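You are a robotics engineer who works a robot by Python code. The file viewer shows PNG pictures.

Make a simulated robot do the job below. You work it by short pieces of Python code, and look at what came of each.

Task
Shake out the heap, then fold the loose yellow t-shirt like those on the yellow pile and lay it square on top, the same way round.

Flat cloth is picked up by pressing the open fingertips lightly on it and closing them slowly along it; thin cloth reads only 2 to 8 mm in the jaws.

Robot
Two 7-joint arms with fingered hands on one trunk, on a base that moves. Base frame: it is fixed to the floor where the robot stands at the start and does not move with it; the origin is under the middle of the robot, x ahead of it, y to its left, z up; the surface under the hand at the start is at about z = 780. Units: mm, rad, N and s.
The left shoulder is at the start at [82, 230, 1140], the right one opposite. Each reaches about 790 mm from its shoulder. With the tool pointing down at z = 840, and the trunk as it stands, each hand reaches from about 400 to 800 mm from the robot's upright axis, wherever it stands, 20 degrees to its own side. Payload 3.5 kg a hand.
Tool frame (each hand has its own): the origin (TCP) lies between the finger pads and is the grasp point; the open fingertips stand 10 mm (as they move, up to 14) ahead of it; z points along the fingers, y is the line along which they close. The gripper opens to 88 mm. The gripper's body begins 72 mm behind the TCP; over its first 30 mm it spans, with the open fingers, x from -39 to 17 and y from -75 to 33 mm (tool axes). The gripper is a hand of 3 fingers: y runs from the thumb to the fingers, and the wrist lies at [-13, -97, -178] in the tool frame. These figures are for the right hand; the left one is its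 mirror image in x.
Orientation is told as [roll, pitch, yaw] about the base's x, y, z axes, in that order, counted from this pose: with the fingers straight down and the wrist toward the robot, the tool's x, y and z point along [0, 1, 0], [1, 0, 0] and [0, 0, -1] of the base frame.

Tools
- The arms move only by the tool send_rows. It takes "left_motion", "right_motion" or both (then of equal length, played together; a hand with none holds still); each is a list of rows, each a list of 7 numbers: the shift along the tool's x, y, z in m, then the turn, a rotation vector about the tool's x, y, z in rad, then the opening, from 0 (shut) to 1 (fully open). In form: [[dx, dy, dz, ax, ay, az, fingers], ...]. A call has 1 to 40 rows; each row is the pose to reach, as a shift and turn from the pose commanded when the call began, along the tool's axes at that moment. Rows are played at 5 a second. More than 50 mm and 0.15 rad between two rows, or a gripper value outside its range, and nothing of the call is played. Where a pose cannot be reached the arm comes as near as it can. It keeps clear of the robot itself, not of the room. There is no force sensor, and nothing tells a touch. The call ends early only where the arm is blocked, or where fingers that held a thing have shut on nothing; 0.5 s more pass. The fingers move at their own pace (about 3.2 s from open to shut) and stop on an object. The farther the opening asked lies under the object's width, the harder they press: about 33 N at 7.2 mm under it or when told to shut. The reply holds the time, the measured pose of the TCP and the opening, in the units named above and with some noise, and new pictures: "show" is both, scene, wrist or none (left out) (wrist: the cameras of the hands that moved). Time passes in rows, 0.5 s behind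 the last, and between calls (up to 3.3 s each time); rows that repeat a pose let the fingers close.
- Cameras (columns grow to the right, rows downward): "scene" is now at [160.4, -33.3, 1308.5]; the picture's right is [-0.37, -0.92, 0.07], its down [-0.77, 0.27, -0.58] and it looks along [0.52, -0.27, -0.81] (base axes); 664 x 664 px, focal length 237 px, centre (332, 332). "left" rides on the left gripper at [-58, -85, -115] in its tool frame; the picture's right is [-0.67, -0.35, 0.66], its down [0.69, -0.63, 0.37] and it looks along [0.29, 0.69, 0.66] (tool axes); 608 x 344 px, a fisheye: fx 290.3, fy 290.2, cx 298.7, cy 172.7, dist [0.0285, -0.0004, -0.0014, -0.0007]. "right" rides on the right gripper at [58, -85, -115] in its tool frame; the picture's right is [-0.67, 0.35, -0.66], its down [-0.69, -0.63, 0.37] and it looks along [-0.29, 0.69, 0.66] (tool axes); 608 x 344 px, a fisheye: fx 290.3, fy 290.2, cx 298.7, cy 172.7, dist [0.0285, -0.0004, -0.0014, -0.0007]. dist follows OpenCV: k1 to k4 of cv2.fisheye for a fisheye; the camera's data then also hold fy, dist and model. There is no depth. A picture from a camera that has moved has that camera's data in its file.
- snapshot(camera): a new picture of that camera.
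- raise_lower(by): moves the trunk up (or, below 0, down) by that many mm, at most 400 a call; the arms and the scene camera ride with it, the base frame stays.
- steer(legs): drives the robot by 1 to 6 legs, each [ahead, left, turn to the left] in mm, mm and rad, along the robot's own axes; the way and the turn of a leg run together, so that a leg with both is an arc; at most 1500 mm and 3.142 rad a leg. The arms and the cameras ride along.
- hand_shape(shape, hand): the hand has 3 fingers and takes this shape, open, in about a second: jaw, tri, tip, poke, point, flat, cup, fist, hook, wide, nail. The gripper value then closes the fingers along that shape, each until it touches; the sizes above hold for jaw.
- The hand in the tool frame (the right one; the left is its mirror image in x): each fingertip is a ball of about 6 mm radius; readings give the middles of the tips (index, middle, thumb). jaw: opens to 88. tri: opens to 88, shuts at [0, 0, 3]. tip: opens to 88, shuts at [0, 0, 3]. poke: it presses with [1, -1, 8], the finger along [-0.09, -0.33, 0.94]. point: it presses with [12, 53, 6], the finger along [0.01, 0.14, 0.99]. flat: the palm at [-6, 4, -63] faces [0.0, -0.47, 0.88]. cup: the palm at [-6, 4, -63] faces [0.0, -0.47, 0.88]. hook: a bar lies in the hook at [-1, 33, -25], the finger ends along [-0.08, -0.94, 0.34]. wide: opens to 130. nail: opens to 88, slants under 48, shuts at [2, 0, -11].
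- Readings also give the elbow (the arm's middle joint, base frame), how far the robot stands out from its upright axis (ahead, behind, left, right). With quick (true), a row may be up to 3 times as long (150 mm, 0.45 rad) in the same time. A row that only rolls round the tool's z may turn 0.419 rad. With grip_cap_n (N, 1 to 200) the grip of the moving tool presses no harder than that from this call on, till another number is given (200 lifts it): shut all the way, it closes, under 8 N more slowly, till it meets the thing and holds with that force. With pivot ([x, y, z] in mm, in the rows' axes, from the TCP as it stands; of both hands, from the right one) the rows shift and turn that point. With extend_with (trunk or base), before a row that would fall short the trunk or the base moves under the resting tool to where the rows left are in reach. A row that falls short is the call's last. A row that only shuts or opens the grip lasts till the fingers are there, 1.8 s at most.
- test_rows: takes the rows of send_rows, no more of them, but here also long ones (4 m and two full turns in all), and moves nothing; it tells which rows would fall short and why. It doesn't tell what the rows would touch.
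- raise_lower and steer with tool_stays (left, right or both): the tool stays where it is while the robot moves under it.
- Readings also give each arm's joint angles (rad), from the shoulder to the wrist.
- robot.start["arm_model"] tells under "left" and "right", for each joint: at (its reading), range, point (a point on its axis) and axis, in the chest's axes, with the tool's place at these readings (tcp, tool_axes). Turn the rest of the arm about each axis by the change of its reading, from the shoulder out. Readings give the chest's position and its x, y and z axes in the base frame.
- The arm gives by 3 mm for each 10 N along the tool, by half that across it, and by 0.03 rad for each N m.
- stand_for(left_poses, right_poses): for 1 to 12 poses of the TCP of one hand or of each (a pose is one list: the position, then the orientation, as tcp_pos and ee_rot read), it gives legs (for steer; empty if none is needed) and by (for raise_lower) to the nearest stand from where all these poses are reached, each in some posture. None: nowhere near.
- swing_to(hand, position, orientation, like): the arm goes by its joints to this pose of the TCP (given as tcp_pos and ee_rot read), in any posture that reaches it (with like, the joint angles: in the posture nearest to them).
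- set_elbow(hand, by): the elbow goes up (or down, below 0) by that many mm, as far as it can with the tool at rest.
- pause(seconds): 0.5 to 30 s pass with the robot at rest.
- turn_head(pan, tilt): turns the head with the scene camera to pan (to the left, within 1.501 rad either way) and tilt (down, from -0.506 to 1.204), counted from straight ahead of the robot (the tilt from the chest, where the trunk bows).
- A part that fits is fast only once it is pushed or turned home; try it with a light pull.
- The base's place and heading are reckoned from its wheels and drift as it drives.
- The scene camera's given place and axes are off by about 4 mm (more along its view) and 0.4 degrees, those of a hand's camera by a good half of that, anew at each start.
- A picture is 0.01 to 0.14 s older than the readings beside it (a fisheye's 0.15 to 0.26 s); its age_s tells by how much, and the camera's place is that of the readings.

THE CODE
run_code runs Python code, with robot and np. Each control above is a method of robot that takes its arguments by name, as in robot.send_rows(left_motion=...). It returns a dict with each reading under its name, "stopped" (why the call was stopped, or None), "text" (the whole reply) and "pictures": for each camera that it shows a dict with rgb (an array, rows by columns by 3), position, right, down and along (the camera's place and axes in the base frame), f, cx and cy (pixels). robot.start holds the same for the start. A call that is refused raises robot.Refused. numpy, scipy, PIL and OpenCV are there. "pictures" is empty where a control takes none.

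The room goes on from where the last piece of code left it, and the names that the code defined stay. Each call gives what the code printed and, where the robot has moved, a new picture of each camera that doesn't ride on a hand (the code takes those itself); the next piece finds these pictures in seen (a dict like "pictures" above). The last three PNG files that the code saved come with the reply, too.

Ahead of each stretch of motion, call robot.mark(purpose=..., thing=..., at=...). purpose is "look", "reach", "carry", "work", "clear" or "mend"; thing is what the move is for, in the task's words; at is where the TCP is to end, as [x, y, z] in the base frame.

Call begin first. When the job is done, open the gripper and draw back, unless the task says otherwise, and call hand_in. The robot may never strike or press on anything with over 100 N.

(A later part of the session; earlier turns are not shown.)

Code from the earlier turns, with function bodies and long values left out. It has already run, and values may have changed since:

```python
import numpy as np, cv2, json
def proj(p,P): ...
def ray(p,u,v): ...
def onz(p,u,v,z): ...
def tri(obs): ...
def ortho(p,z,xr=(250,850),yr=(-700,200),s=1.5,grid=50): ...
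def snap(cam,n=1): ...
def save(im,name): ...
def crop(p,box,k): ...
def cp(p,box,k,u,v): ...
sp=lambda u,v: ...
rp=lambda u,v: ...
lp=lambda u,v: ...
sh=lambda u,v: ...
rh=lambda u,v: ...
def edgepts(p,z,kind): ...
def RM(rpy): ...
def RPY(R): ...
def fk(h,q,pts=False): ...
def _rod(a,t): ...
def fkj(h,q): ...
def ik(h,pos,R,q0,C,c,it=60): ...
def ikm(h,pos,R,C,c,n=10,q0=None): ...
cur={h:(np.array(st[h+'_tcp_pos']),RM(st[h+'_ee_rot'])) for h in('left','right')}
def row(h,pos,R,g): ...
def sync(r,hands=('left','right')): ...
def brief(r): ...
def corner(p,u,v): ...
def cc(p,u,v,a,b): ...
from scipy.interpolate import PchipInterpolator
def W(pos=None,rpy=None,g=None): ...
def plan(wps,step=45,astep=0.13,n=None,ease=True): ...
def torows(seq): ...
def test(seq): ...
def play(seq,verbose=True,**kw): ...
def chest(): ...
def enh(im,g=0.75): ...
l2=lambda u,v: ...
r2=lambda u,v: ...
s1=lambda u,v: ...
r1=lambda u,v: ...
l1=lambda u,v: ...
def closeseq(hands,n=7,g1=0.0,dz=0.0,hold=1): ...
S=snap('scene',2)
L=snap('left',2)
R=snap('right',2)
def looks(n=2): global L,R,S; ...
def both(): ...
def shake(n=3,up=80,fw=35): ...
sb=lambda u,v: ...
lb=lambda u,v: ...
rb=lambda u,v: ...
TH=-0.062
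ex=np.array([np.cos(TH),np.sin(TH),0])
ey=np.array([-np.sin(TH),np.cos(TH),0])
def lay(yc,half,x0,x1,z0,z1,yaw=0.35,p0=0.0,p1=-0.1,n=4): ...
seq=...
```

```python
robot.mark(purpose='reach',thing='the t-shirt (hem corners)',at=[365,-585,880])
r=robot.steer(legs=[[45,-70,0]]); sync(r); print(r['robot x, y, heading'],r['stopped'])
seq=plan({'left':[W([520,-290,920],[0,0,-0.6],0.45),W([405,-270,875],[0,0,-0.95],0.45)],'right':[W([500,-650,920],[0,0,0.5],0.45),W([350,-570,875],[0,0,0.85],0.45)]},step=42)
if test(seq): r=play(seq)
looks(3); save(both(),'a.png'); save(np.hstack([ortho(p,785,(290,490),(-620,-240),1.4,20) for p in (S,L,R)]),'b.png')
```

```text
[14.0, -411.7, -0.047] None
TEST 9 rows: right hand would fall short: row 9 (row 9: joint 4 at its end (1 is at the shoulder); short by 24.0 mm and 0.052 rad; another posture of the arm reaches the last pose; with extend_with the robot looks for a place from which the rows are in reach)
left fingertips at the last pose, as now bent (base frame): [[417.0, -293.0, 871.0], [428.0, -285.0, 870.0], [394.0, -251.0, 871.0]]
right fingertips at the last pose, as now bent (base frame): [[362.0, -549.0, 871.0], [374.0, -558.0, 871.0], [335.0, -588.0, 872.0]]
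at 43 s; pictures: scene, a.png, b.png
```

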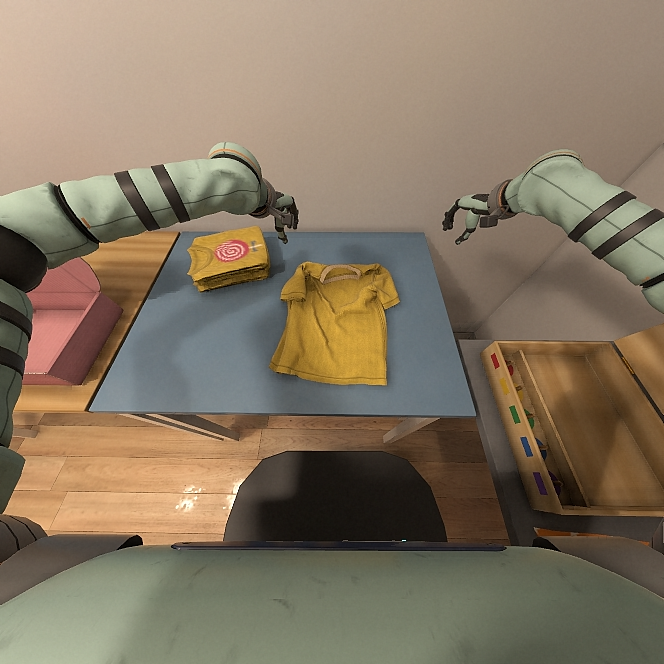

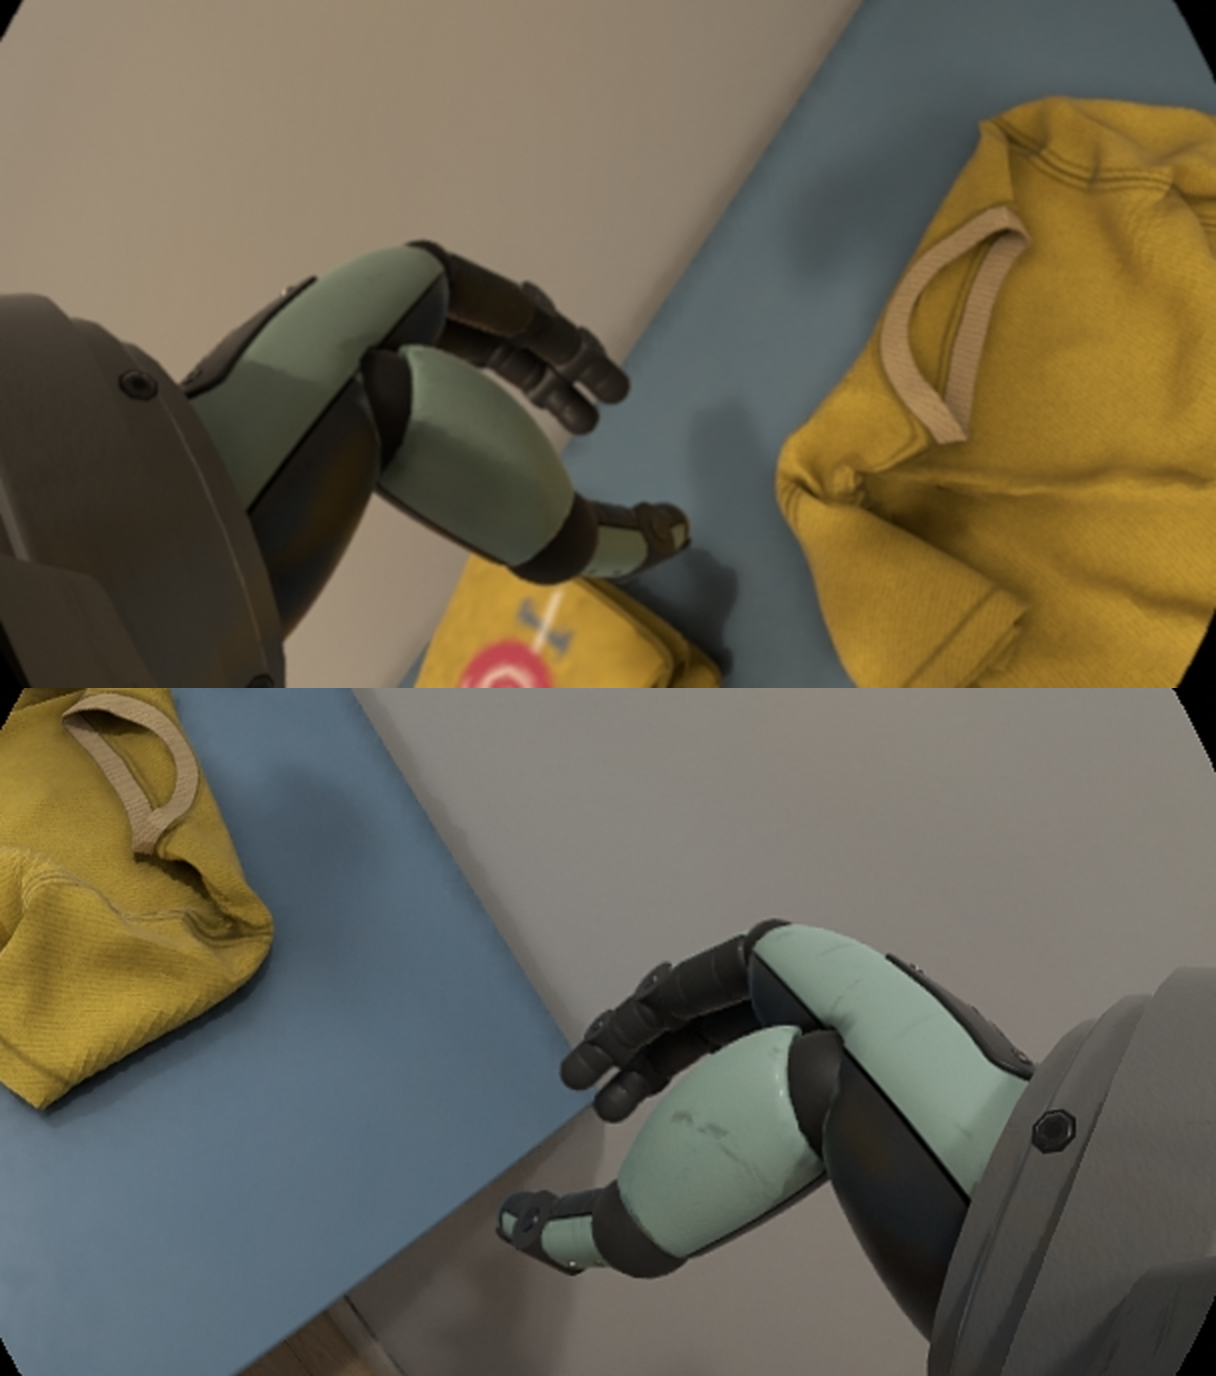

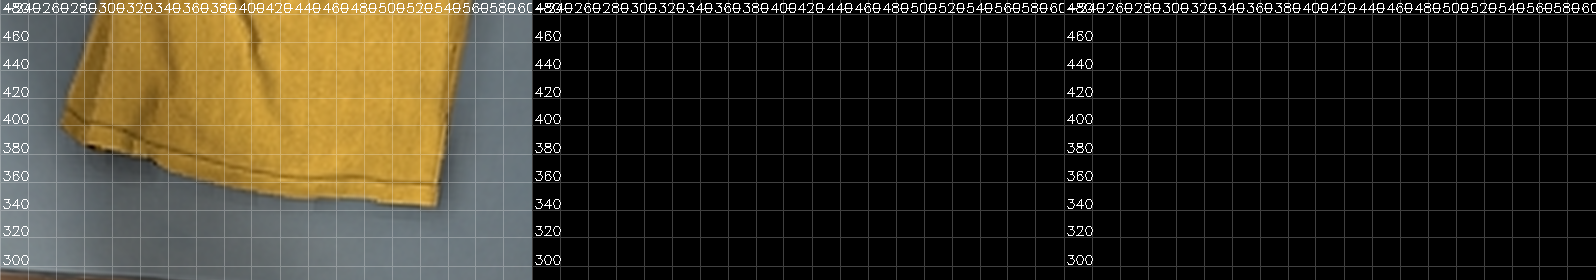

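```python
for pit in (0.0,0.15):
    seq=plan({'left':[W([520,-290,910],[0,0,-0.6],0.45),W([405,-275,845],[0,0,-0.95],0.45),W([400,-295,792])],'right':[W([500,-650,900],[0,0,0.5],0.45),W([368,-565,835],[0,pit,0.9],0.45),W([352,-545,792])]},step=42)
    test(seq)
```

```text
TEST 11 rows: every row is in reach
left fingertips at the last pose, as now bent (base frame): [[412.0, -318.0, 788.0], [424.0, -310.0, 787.0], [389.0, -276.0, 788.0]]
right fingertips at the last pose, as now bent (base frame): [[363.0, -524.0, 788.0], [375.0, -532.0, 788.0], [338.0, -564.0, 789.0]]
TEST 11 rows: every row is in reach
left fingertips at the last pose, as now bent (base frame): [[412.0, -318.0, 788.0], [424.0, -310.0, 787.0], [389.0, -276.0, 788.0]]
right fingertips at the last pose, as now bent (base frame): [[363.0, -524.0, 785.0], [374.0, -532.0, 785.0], [338.0, -564.0, 793.0]]
at 43 s; pictures: scene
```

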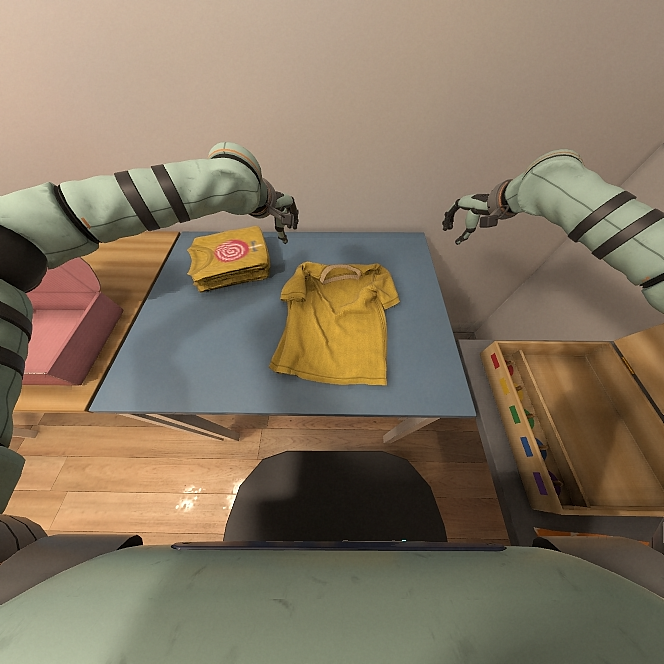

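```python
seq=plan({'left':[W([520,-290,910],[0,0,-0.6],0.45),W([402,-283,840],[0,0,-0.95],0.45)],'right':[W([500,-650,900],[0,0,0.5],0.45),W([362,-558,835],[0,0,0.9],0.45)]},step=42)
if test(seq): r=play(seq)
looks(3); save(both(),'a.png'); save(np.hstack([ortho(L,787,(330,470),(-370,-230),5,20),ortho(R,785,(290,430),(-610,-470),5,20)]),'b.png')
```

```text
TEST 9 rows: every row is in reach
left fingertips at the last pose, as now bent (base frame): [[414.0, -306.0, 836.0], [426.0, -298.0, 835.0], [391.0, -264.0, 836.0]]
right fingertips at the last pose, as now bent (base frame): [[373.0, -537.0, 831.0], [385.0, -545.0, 831.0], [348.0, -577.0, 832.0]]
t 46.3 stopped None
left [404.6, -283.6, 838.2] [-0.003, 0.002, -0.949] gap 38.4 elbow [285.0, 67.0, 1108.0] q [ 1.2   1.36 -1.37  2.4   1.06 -0.85  0.91]
right [363.5, -558.5, 834.3] [-0.002, 0.0, 0.897] gap 38.8 elbow [216.0, -913.0, 1031.0] q [ 0.82  1.22 -0.97  2.47  1.15 -1.15  0.84]
left err [ 2.6 -0.6 -1.8]
right err [ 1.5 -0.5 -0.7]
at 46 s; pictures: scene, a.png, b.png
```

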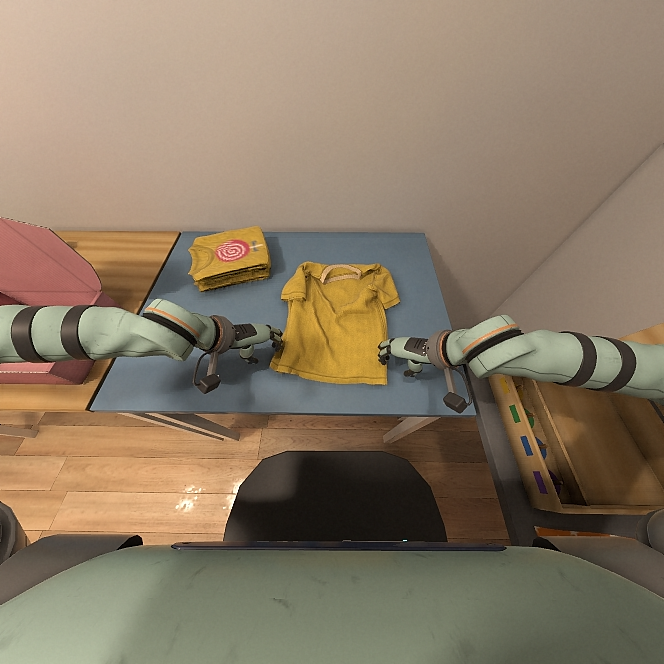

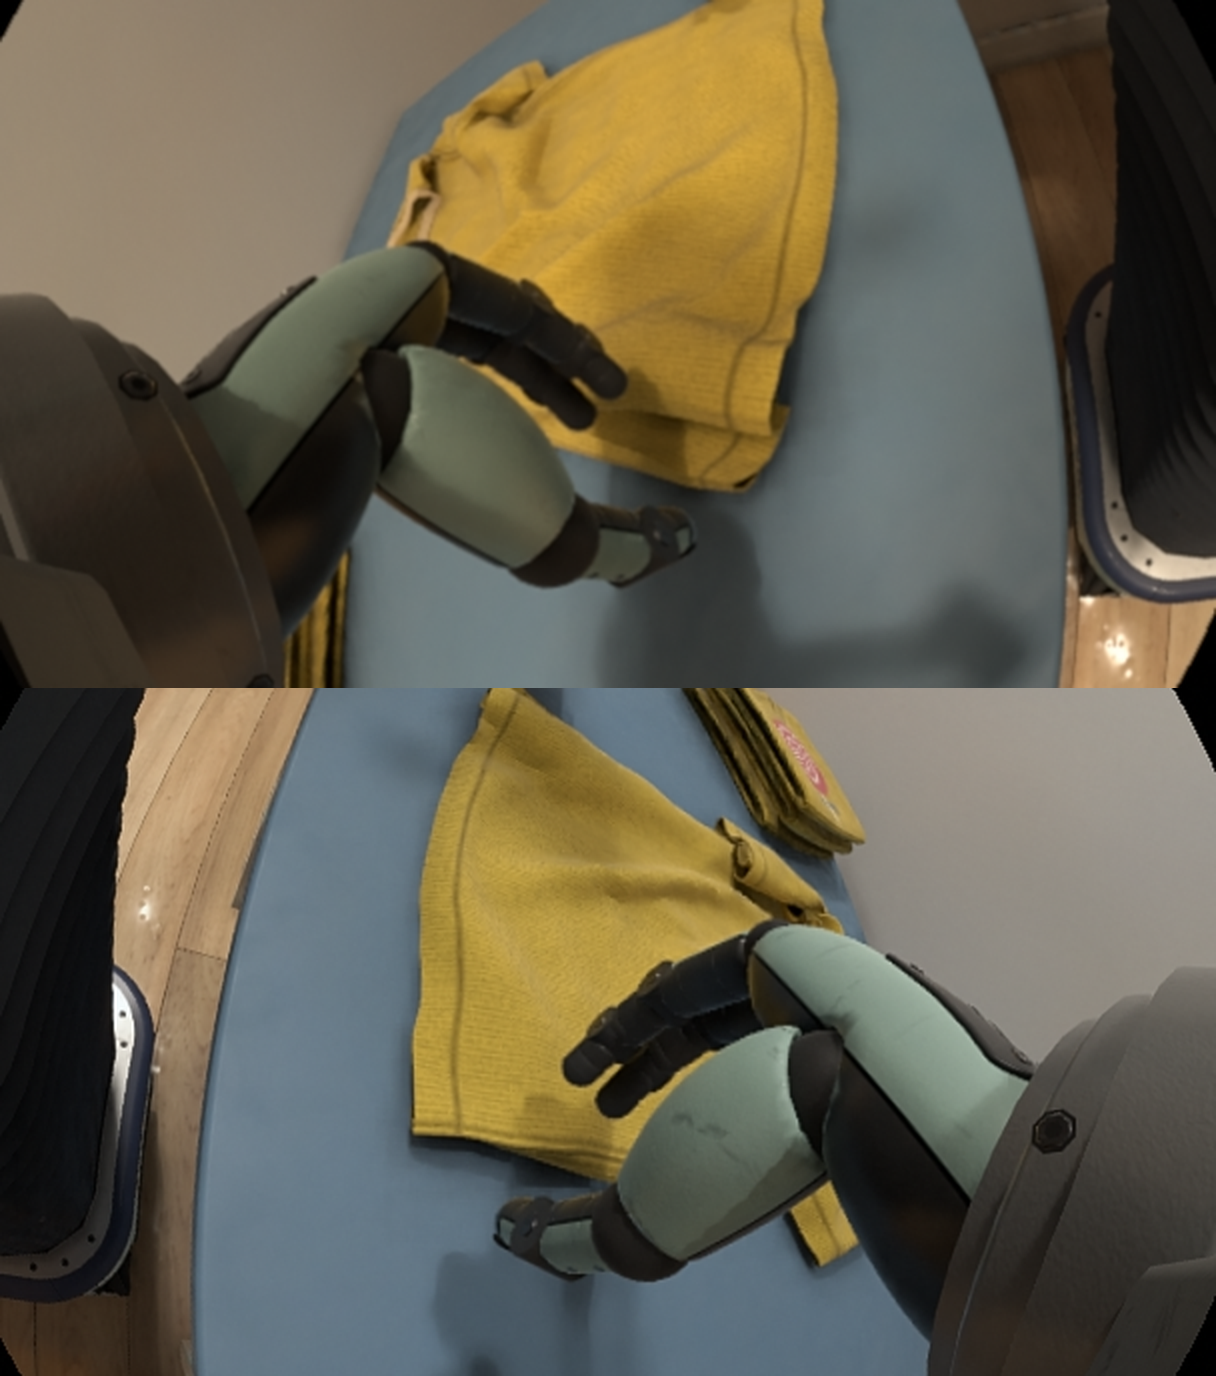

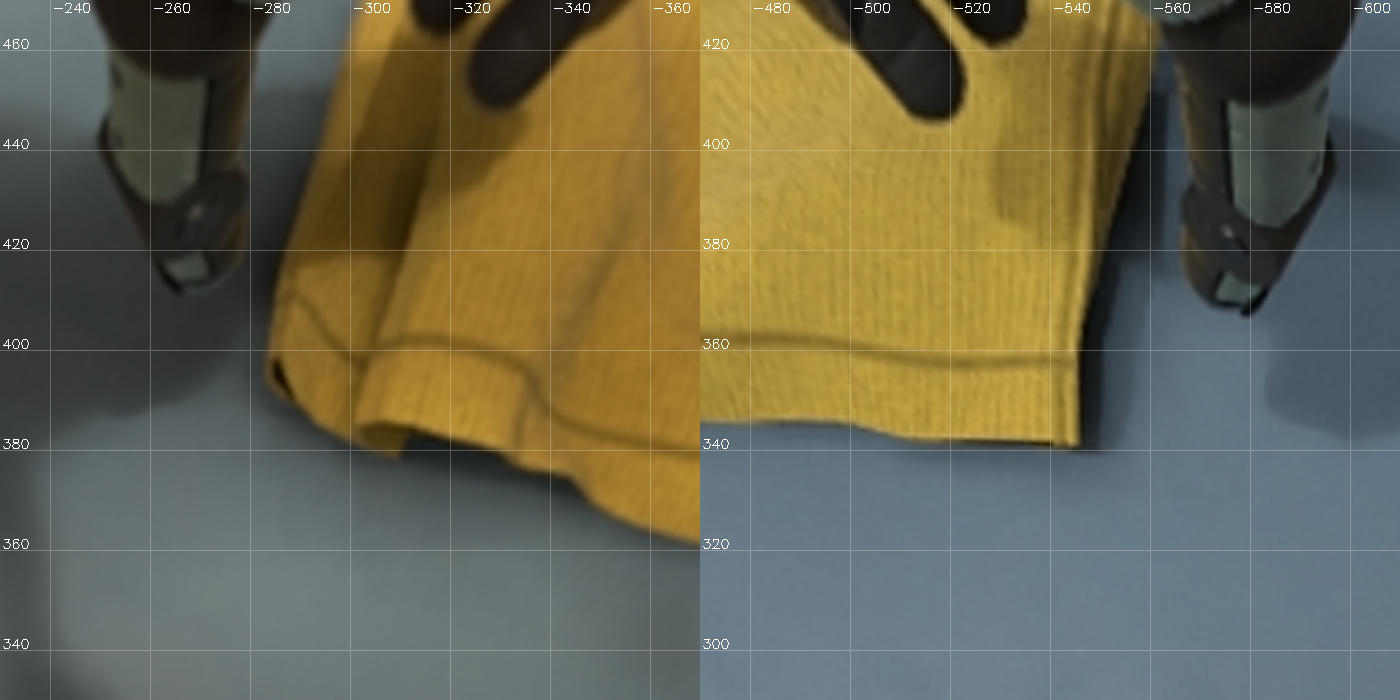

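```python
robot.mark(purpose='reach',thing='the t-shirt (hem corners)',at=[347,-543,791])
seq=plan({'left':[W([403,-282,812],[0,0,-1.2],0.27),W([403,-283,791.5])],'right':[W([349,-545,812],[0,0,0.95],0.32),W([347,-543,791.5])]},step=14)
if test(seq): r=play(seq)
looks(1); b1=both()
r=play(closeseq(['left','right'],n=4,hold=1)); print(r['left_fingertips'],r['right_fingertips'])
looks(1); save(np.hstack([b1[:,400:900],both()[:,400:900]]),'a.png')
```

```text
TEST 4 rows: every row is in reach
left fingertips at the last pose, as now bent (base frame): [[410.0, -309.0, 787.0], [423.0, -304.0, 786.0], [396.0, -260.0, 788.0]]
right fingertips at the last pose, as now bent (base frame): [[358.0, -520.0, 788.0], [370.0, -528.0, 788.0], [333.0, -564.0, 789.0]]
t 47.5 stopped None
left [405.0, -283.6, 790.7] [0.0, -0.005, -1.203] gap 21.1 elbow [295.0, 59.0, 1091.0] q [ 1.18  1.3  -1.49  2.24  1.16 -0.62  0.41]
right [347.6, -542.9, 792.0] [-0.002, 0.0, 0.953] gap 25.7 elbow [210.0, -901.0, 995.0] q [ 0.73  1.12 -1.04  2.42  1.   -1.12  0.78]
left err [ 2.  -0.6 -0.8]
right err [0.6 0.1 0.5]
t 49.8 stopped None
left [405.5, -283.6, 790.5] [0.0, -0.003, -1.201] gap 4.0 elbow [295.0, 58.0, 1091.0] q [ 1.18  1.3  -1.49  2.24  1.16 -0.62  0.42]
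right [347.6, -542.8, 791.5] [0.002, 0.002, 0.951] gap 3.5 elbow [210.0, -901.0, 994.0] q [ 0.73  1.12 -1.04  2.42  1.01 -1.12  0.78]
left err [ 2.5 -0.6 -1. ]
right err [0.6 0.2 0. ]
[[-5.2, 8.8, 2.8], [8.9, -1.3, -1.7], [-1.2, 1.5, -1.0]] [[4.9, 6.6, 1.8], [-7.9, 3.9, 2.0], [0.9, 0.8, -1.5]]
at 50 s; pictures: scene, a.png
```

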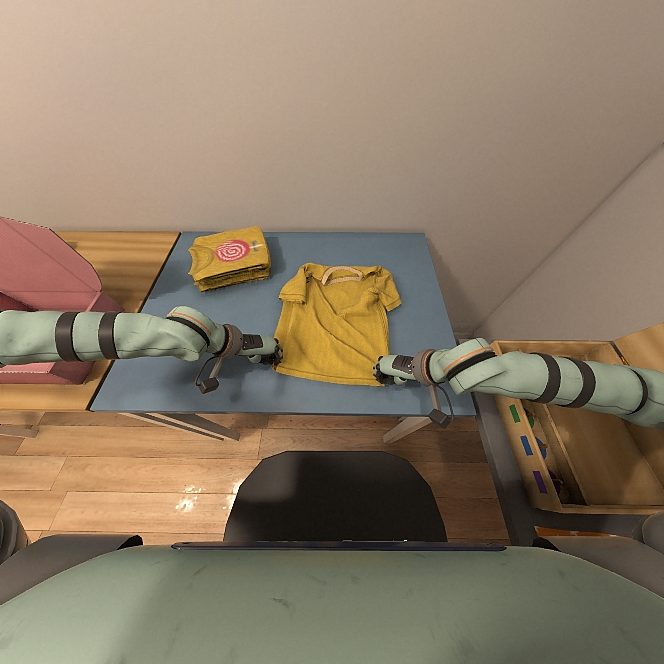

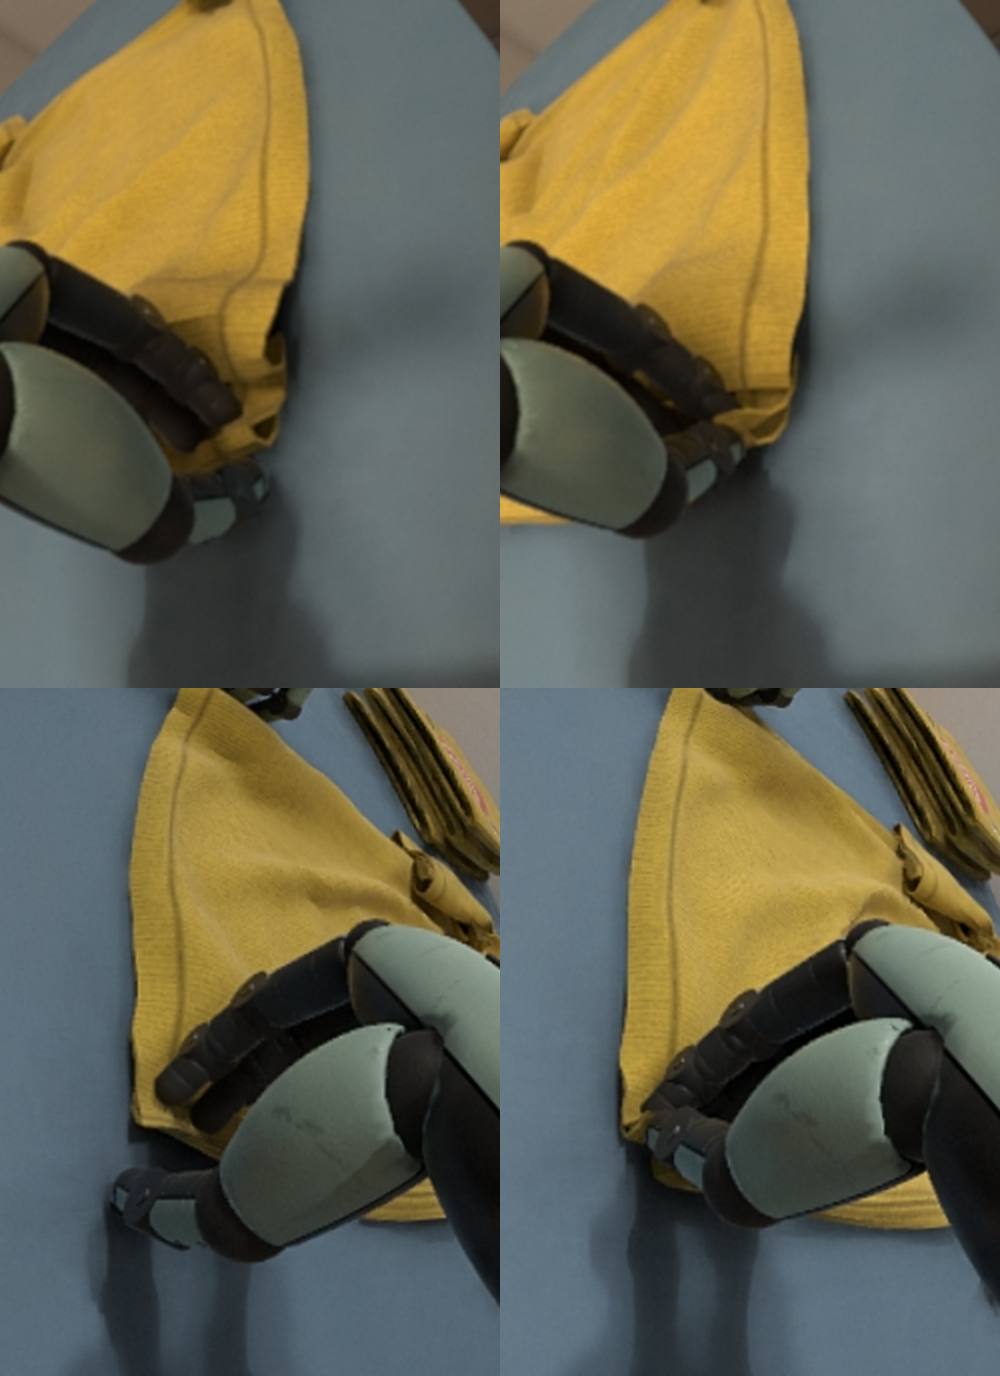

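```python
robot.mark(purpose='work',thing='the t-shirt (lift it by the hem to shake it out)',at=[590,-628,1230])
seq=plan({'left':[W([425,-287,840],[0,0,-1.1]),W([530,-320,1030],[0,0,-0.9]),W([607,-355,1230],[0,-0.2,-0.8])],
          'right':[W([385,-552,838],[0,0,0.9]),W([505,-590,1030],[0,0,0.8]),W([590,-628,1230],[0,-0.2,0.7])]},step=40)
if test(seq): r=play(seq)
looks(2); save(both(),'a.png'); save(crop(S,(220,40,540,360),3.5),'b.png')
```

```text
TEST 13 rows: every row is in reach
left fingertips at the last pose, as now bent (base frame): [[612.0, -365.0, 1228.0], [614.0, -348.0, 1231.0], [608.0, -356.0, 1230.0]]
right fingertips at the last pose, as now bent (base frame): [[593.0, -619.0, 1229.0], [598.0, -630.0, 1229.0], [590.0, -626.0, 1231.0]]
t 53.8 stopped None
left [608.8, -354.9, 1229.0] [0.003, -0.202, -0.803] gap 0.5 elbow [350.0, -54.0, 1268.0] q [ 2.06  1.06 -1.2   1.41  2.2  -1.32  0.53]
right [590.6, -627.5, 1229.5] [0.002, -0.197, 0.7] gap 0.0 elbow [301.0, -847.0, 1216.0] q [ 1.78  1.16 -0.78  1.41  2.22 -1.62  0.48]
left err [ 1.8  0.1 -1. ]
right err [ 0.6  0.5 -0.5]
at 54 s; pictures: scene, a.png, b.png
```

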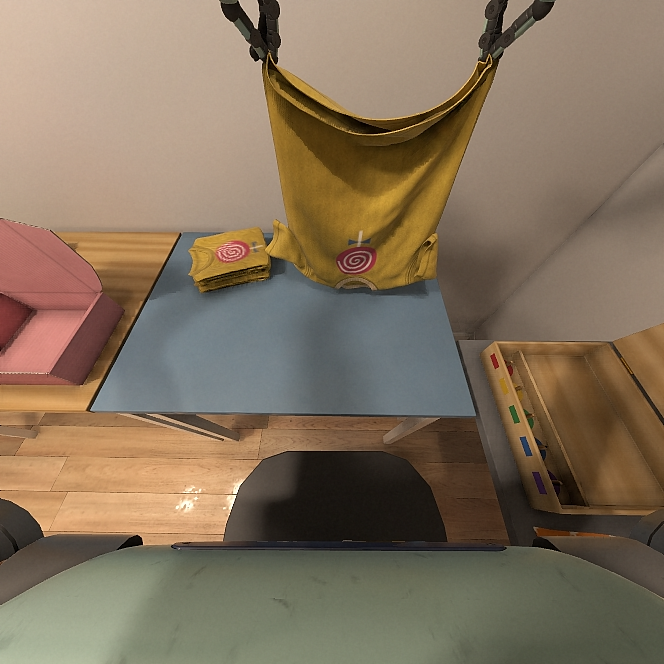

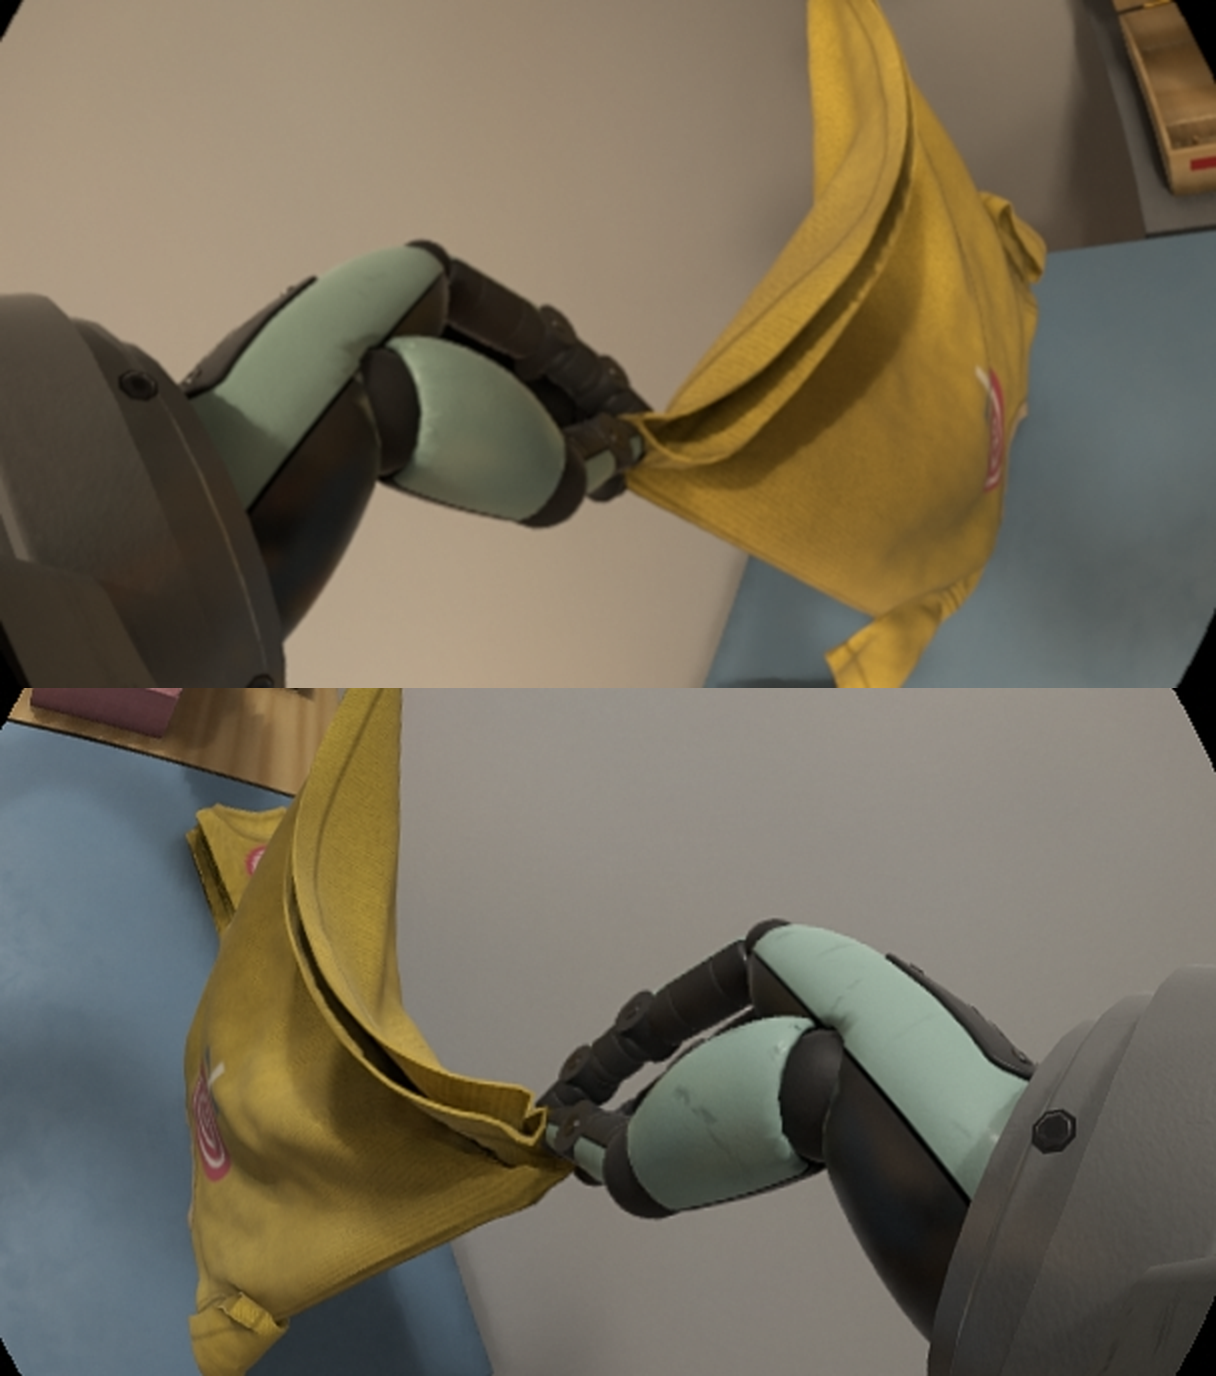

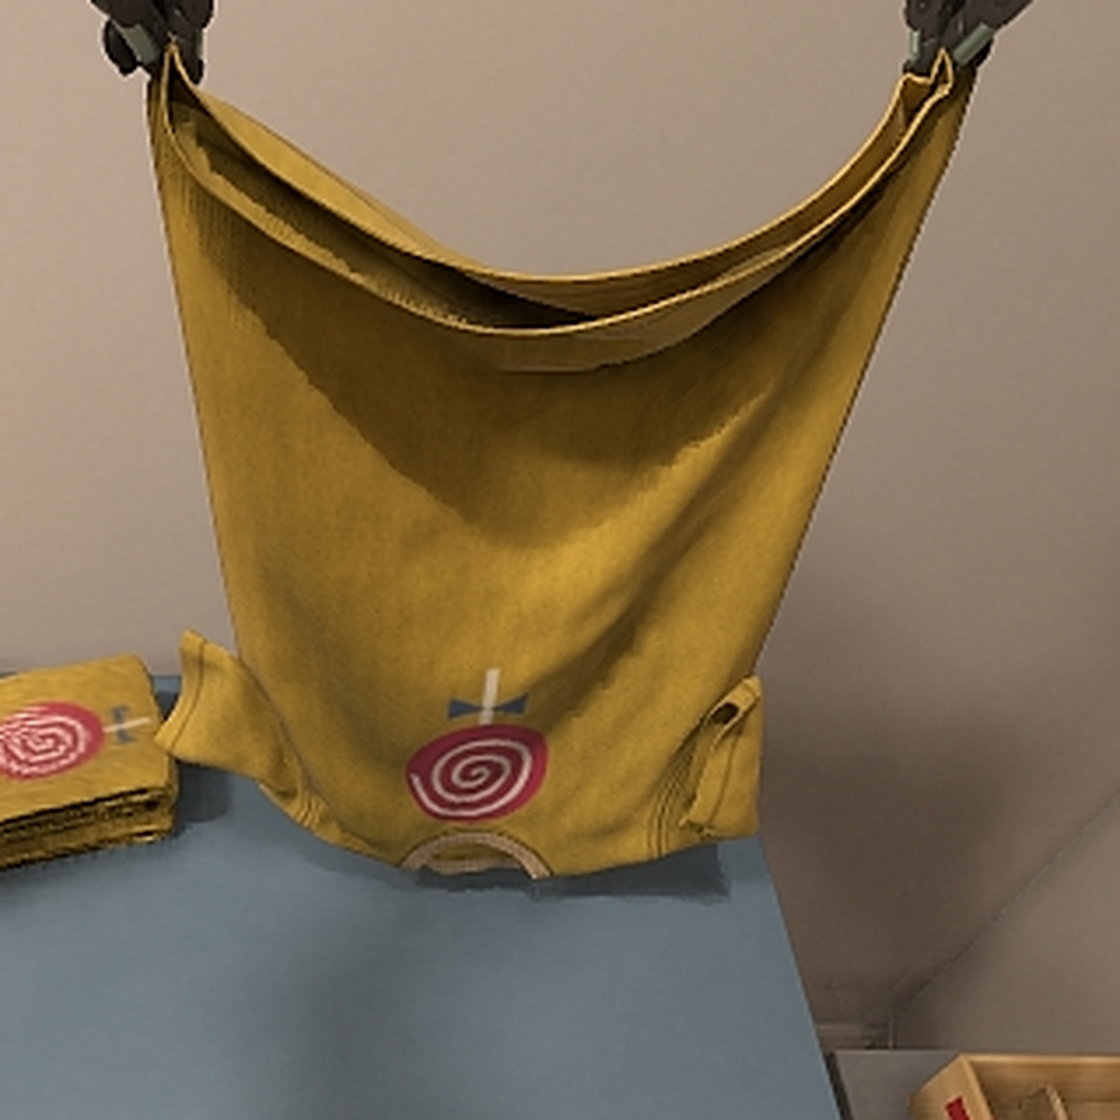

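```python
def dens(pl,n=400):
    pl=np.array(pl,float); s=np.r_[0,np.cumsum(np.linalg.norm(np.diff(pl,axis=0),axis=1))]
    return PchipInterpolator(s,pl)(np.linspace(0,s[-1],n))
def curve3d(A,B):
    out=[]
    pb=B[0][0]; Db=np.array([ray(*b) for b in B])
    for a in A:
        da=ray(*a); n=np.cross(da,pb['position']-a[0]['position']); n/=np.linalg.norm(n)
        i=np.argmin(abs(Db@n)); X,_=tri([a,B[i]]); out.append(np.r_[X,i,abs(Db[i]@n)*1000])
    return np.array(out)
sb=lambda u,v:cp(S,(220,40),3.5,u,v)
A=[sb(*p) for p in [(205,185),(290,245),(380,295),(460,325),(530,333),(600,323),(700,288),(800,240),(880,170),(948,90)]]
B=[rb(*p) for p in dens([(368,690),(330,740),(300,810),(285,880),(292,930),(320,1000),(360,1055),(420,1098),(480,1125),(535,1143)])]
c3=curve3d(A,B); print(c3)
P=np.vstack([cur['left'][0],c3[:,:3],cur['right'][0]]); print(np.linalg.norm(np.diff(P,axis=0),axis=1))
print('stick',*tri([sb(493,670),lb(978,368),rb(222,1070)]))
print('slvL',*tri([sb(190,632),lb(826,657)]),'armpitL',*tri([sb(240,658),lb(875,615)]))
print('neckR',*tri([sb(548,877),lb(1025,410)]))
print('slvR',*tri([sb(757,677),lb(990,195),rb(287,1322)]))
```

```text
[[ 600.52 -372.84 1199.37    0.     11.38]
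 [ 585.16 -402.24 1188.36   29.      0.56]
 [ 572.83 -434.91 1177.36   67.      1.09]
 [ 564.73 -465.   1170.2   104.      1.15]
 [ 558.06 -490.87 1169.65  133.      0.74]
 [ 554.94 -516.09 1173.33  162.      0.68]
 [ 552.28 -549.57 1183.93  204.      0.5 ]
 [ 604.75 -603.18 1181.49  358.      0.18]
 [ 561.45 -604.67 1211.48  317.      0.02]
 [ 527.91 -600.33 1236.13  249.      0.18]]
[36.03 34.95 36.62 31.97 26.71 25.68 35.22 75.06 52.7  41.84 68.25]
stick [ 581.18 -495.54 1006.87] [array([-0.3,  0.8]), array([ 0.7, -1.1]), array([ 1.5, -0.7])]
slvL [ 658.93 -316.95  985.76] [array([-0.,  0.]), array([-0. , -0.1])] armpitL [ 635.42 -348.06  982.78] [array([-0.3,  0.1]), array([-0.1, -0.6])]
neckR [ 589.4  -554.71  819.31] [array([-1.4,  0.7]), array([-0.6, -2.2])]
slvR [ 578.97 -644.9   998.3 ] [array([-1.7,  0.8]), array([-4.5, -2.1]), array([-5.4,  1.6])]
at 54 s; pictures: none, as the robot has not moved
```

```python
robot.mark(purpose='work',thing='the t-shirt (shake it out)',at=[590,-652,1255])
seq=plan({'left':[W([608,-348,1255])],'right':[W([589,-652,1255])]},step=20)
cur_s={h:cur[h] for h in cur}
sh_={h:[] for h in seq}
for h in seq:
    p,Rr,_=seq[h][-1]; a=(p+[45,0,85],Rr,0.); b=(p.copy(),Rr,0.)
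    seq[h]=seq[h]+[a,a,b,b]*2+[b]*2
if test(seq): r=play(seq,quick=True)
looks(1); save(both(),'a.png'); save(crop(S,(220,20,560,360),3.3),'b.png')
```

```text
TEST 12 rows: every row is in reach
left fingertips at the last pose, as now bent (base frame): [[612.0, -359.0, 1252.0], [612.0, -339.0, 1256.0], [609.0, -351.0, 1255.0]]
right fingertips at the last pose, as now bent (base frame): [[592.0, -642.0, 1253.0], [597.0, -660.0, 1254.0], [590.0, -649.0, 1256.0]]
t 58.6 stopped None
left [609.0, -348.1, 1253.7] [0.002, -0.204, -0.803] gap 0.4 elbow [344.0, -59.0, 1281.0] q [ 2.13  1.05 -1.24  1.33  2.28 -1.36  0.49]
right [589.9, -652.1, 1255.2] [0.002, -0.199, 0.7] gap 0.0 elbow [300.0, -844.0, 1225.0] q [ 1.82  1.16 -0.74  1.29  2.28 -1.73  0.46]
left err [ 1.  -0.1 -1.3]
right err [ 0.9 -0.1  0.2]
at 59 s; pictures: scene, a.png, b.png
```

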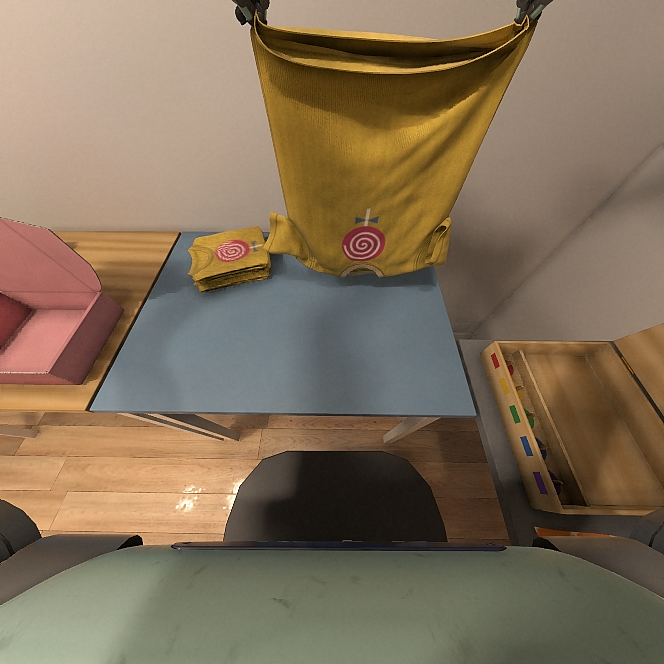

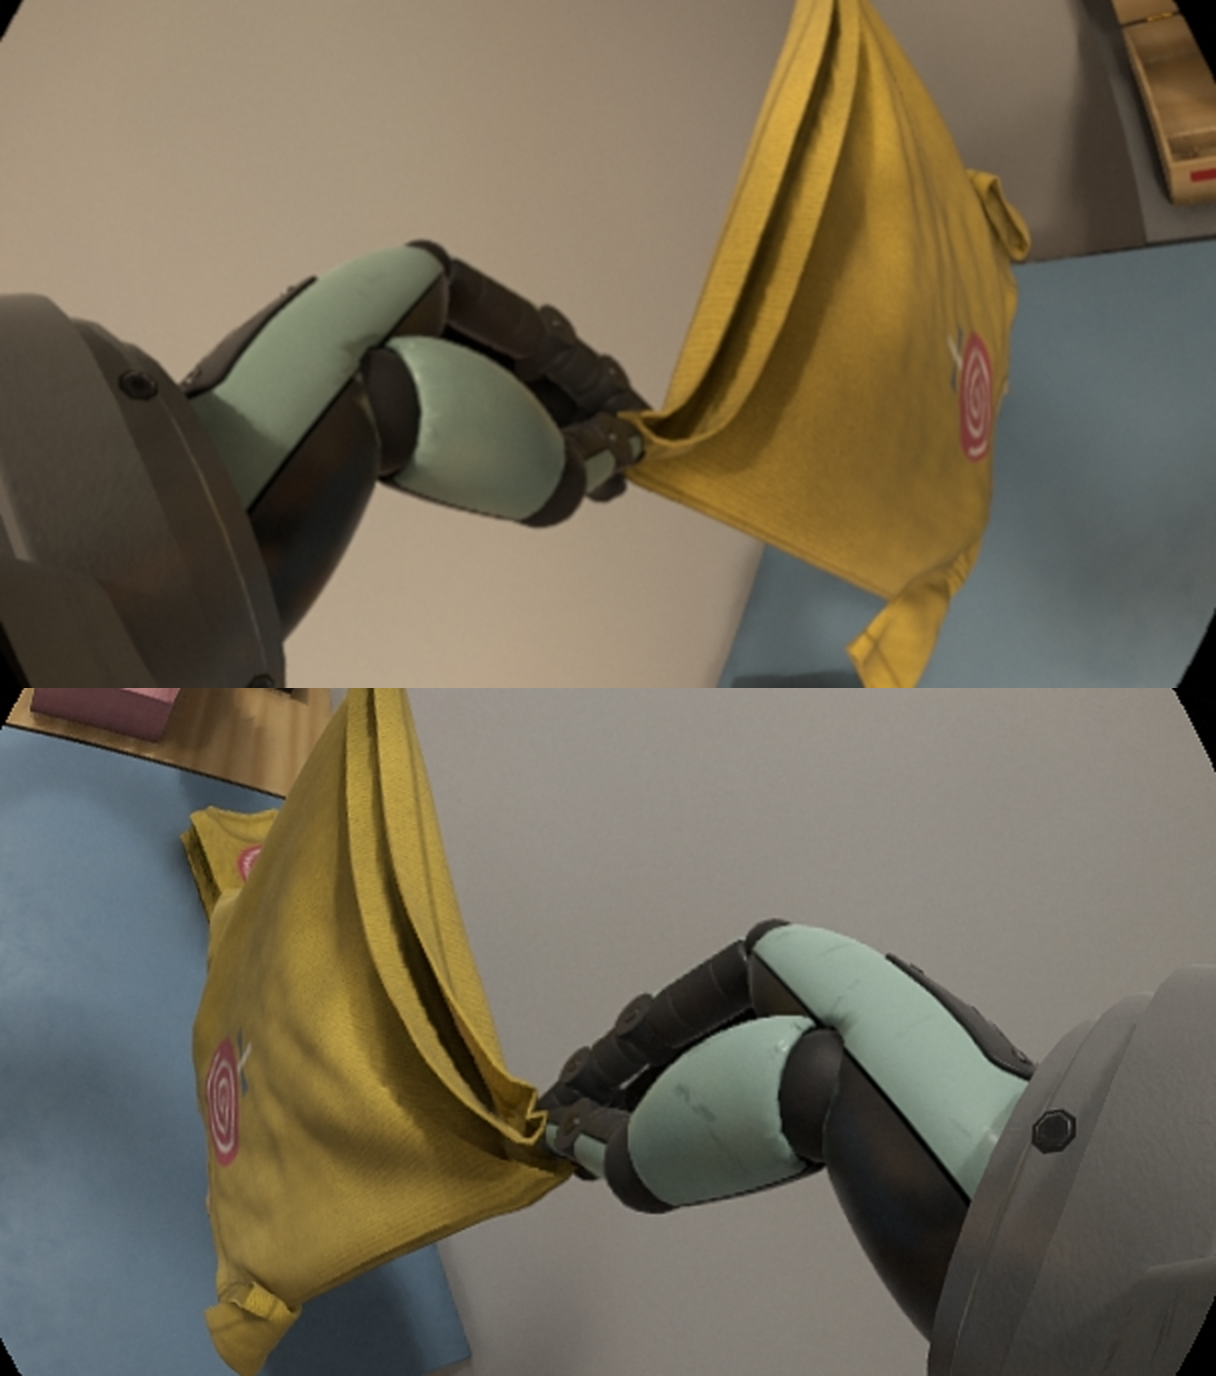

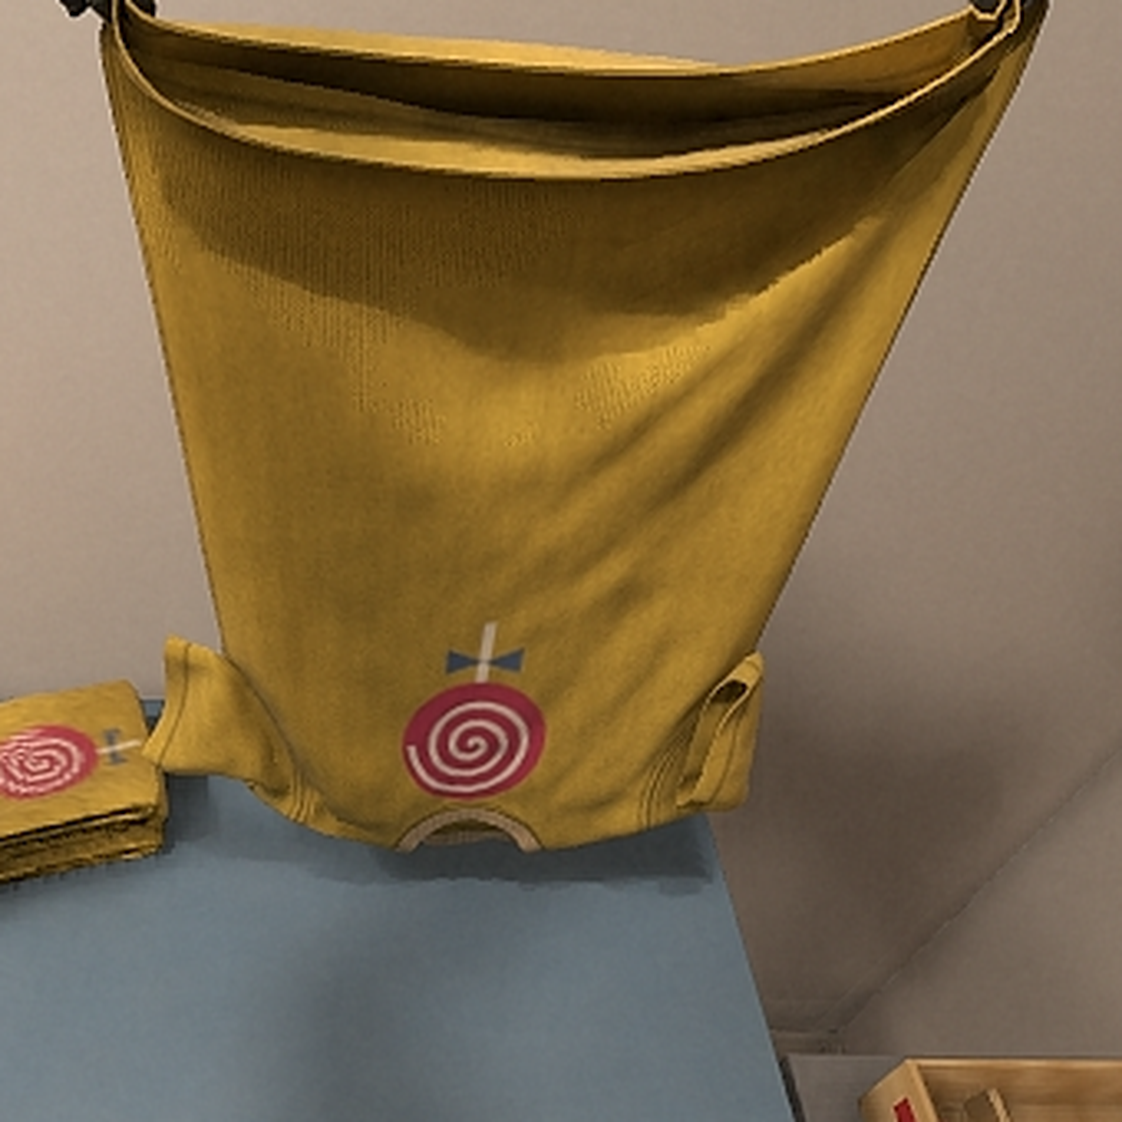

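```python
sb=lambda u,v:cp(S,(220,20),3.3,u,v)
print('under',*tri([sb(755,655),rb(300,1305),lb(992,174)]))
print('top',*tri([sb(678,803),rb(207,1315),lb(1022,258)]))
print('slvL under',*tri([sb(168,637),lb(848,650)]),'armpitL',*tri([sb(224,657),lb(888,598)]))
print('stick',*tri([sb(490,624),lb(950,335),rb(250,1043)]))
print('neckR',*tri([sb(540,850),lb(1008,382)]))
print('lolly bottom',*tri([sb(462,798),lb(985,408),rb(208,1090)]))
for n,(u,v) in dict(neckL=(395,850),shL=(300,820),shR=(660,835),bend=(748,805),slvLtop=(140,760)).items():
    d=ray(*sb(u,v)); print(n,[S['position']+d*(x-S['position'][0])/d[0] for x in (590,620,650)])
```

```text
under [ 582.2  -660.31 1024.94] [array([-1.1,  1.2]), array([-11. ,   1.1]), array([-8.6, -2.4])]
top [ 568.43 -647.88  925.84] [array([0.1, 1.2]), array([ 3.2, -2.2]), array([ 1.5, -1.3])]
slvL under [ 646.8  -316.68 1008.6 ] [array([ 0.2, -0.1]), array([0. , 0.3])] armpitL [ 630.61 -351.74 1004.61] [array([ 0.2, -0.1]), array([0. , 0.3])]
stick [ 597.54 -507.62 1041.1 ] [array([-0.5,  0.1]), array([ 0.8, -0.5]), array([0.9, 0.1])]
neckR [ 604.78 -571.97  849.87] [array([-0.7,  0.4]), array([-0.3, -1. ])]
lolly bottom [ 595.01 -499.79  932.86] [array([-1.5, -5.7]), array([5. , 4.2]), array([-0.8,  6.5])]
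neckL [array([ 590.  , -458.59,  872.55]), array([ 620.  , -461.36,  841.26]), array([ 650.  , -464.13,  809.98])]
shL [array([ 590.  , -390.68,  905.79]), array([ 620.  , -388.5 ,  876.92]), array([ 650.  , -386.32,  848.06])]
shR [array([ 590.  , -655.92,  877.91]), array([ 620.  , -673.06,  847.01]), array([ 650.  , -690.2 ,  816.12])]
bend [array([ 590.  , -711.04,  904.62]), array([ 620.  , -732.2 ,  875.68]), array([ 650.  , -753.36,  846.73])]
slvLtop [array([ 590.  , -292.9 ,  962.06]), array([ 620. , -283.6,  937.3]), array([ 650.  , -274.29,  912.53])]
at 59 s; pictures: none, as the robot has not moved
```

```python
def lay2(xa,xb,yc,half,zt=1188,pe=0.2,yaw=0.9,dy0=-15):
    wp={'left':[],'right':[]}
    for h,s in(('left',1),('right',-1)):
        def P(x,z,dy=0): return np.array([xb,yc,0])+ex*(x-xb+(6 if s<0 else 0))+ey*(s*half+dy)+[0,0,z]
        wp[h].append(W(P(xa,zt+45,dy0),[0,-0.6,TH-s*0.75]))
        wp[h].append(W(P(xa-18,zt-3,dy0),[0,-0.55,TH-s*0.75]))
        n=4
        for i in range(1,n+1):
            u=i/n; wp[h].append(W(P(xa-18+(xb-xa+18)*u,zt-3+(797-zt+3)*u,dy0*max(0,1-2*u)),[0,-0.55+(pe+0.55)*u,TH-s*(0.75+(yaw-0.75)*u)]))
    return wp
for xb,pe in ((335,0.3),(345,0.2),(345,0.3)):
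    seq=plan(lay2(xb+435,xb,-485,155,pe=pe),step=33); test(seq)
```

```text
TEST 25 rows: right hand would fall short: row 4, 5, 6, 7 (row 4: the arm is stretched; short by 6.0 mm and 0.017 rad; another posture of the arm reaches the last pose; with extend_with the robot looks for a place from which the rows are in reach)
left fingertips at the last pose, as now bent (base frame): [[346.0, -341.0, 789.0], [352.0, -324.0, 800.0], [348.0, -334.0, 796.0]]
right fingertips at the last pose, as now bent (base frame): [[331.0, -632.0, 790.0], [339.0, -645.0, 795.0], [332.0, -637.0, 796.0]]
TEST 25 rows: left hand would fall short: row 5, 6, 7 (row 5: the arm is stretched; short by 22.0 mm and 0.07 rad; another posture of the arm reaches the last pose; with extend_with the robot looks for a place from which the rows are in reach)
right hand would fall short: row 4, 5, 6, 7 (row 4: the arm is stretched; short by 14.0 mm and 0.017 rad; another posture of the arm reaches the last pose; with extend_with the robot looks for a place from which the rows are in reach)
left fingertips at the last pose, as now bent (base frame): [[357.0, -341.0, 790.0], [362.0, -324.0, 799.0], [358.0, -334.0, 796.0]]
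right fingertips at the last pose, as now bent (base frame): [[342.0, -631.0, 791.0], [349.0, -645.0, 795.0], [342.0, -637.0, 796.0]]
TEST 25 rows: left hand would fall short: row 5, 6, 7 (row 5: the arm is stretched; short by 22.0 mm and 0.07 rad; another posture of the arm reaches the last pose; with extend_with the robot looks for a place from which the rows are in reach)
right hand would fall short: row 4, 5, 6, 7 (row 4: the arm is stretched; short by 14.0 mm and 0.017 rad; another posture of the arm reaches the last pose; with extend_with the robot looks for a place from which the rows are in reach)
left fingertips at the last pose, as now bent (base frame): [[356.0, -341.0, 789.0], [362.0, -324.0, 800.0], [358.0, -334.0, 796.0]]
right fingertips at the last pose, as now bent (base frame): [[341.0, -632.0, 790.0], [349.0, -645.0, 795.0], [342.0, -637.0, 796.0]]
at 62 s; pictures: scene
```

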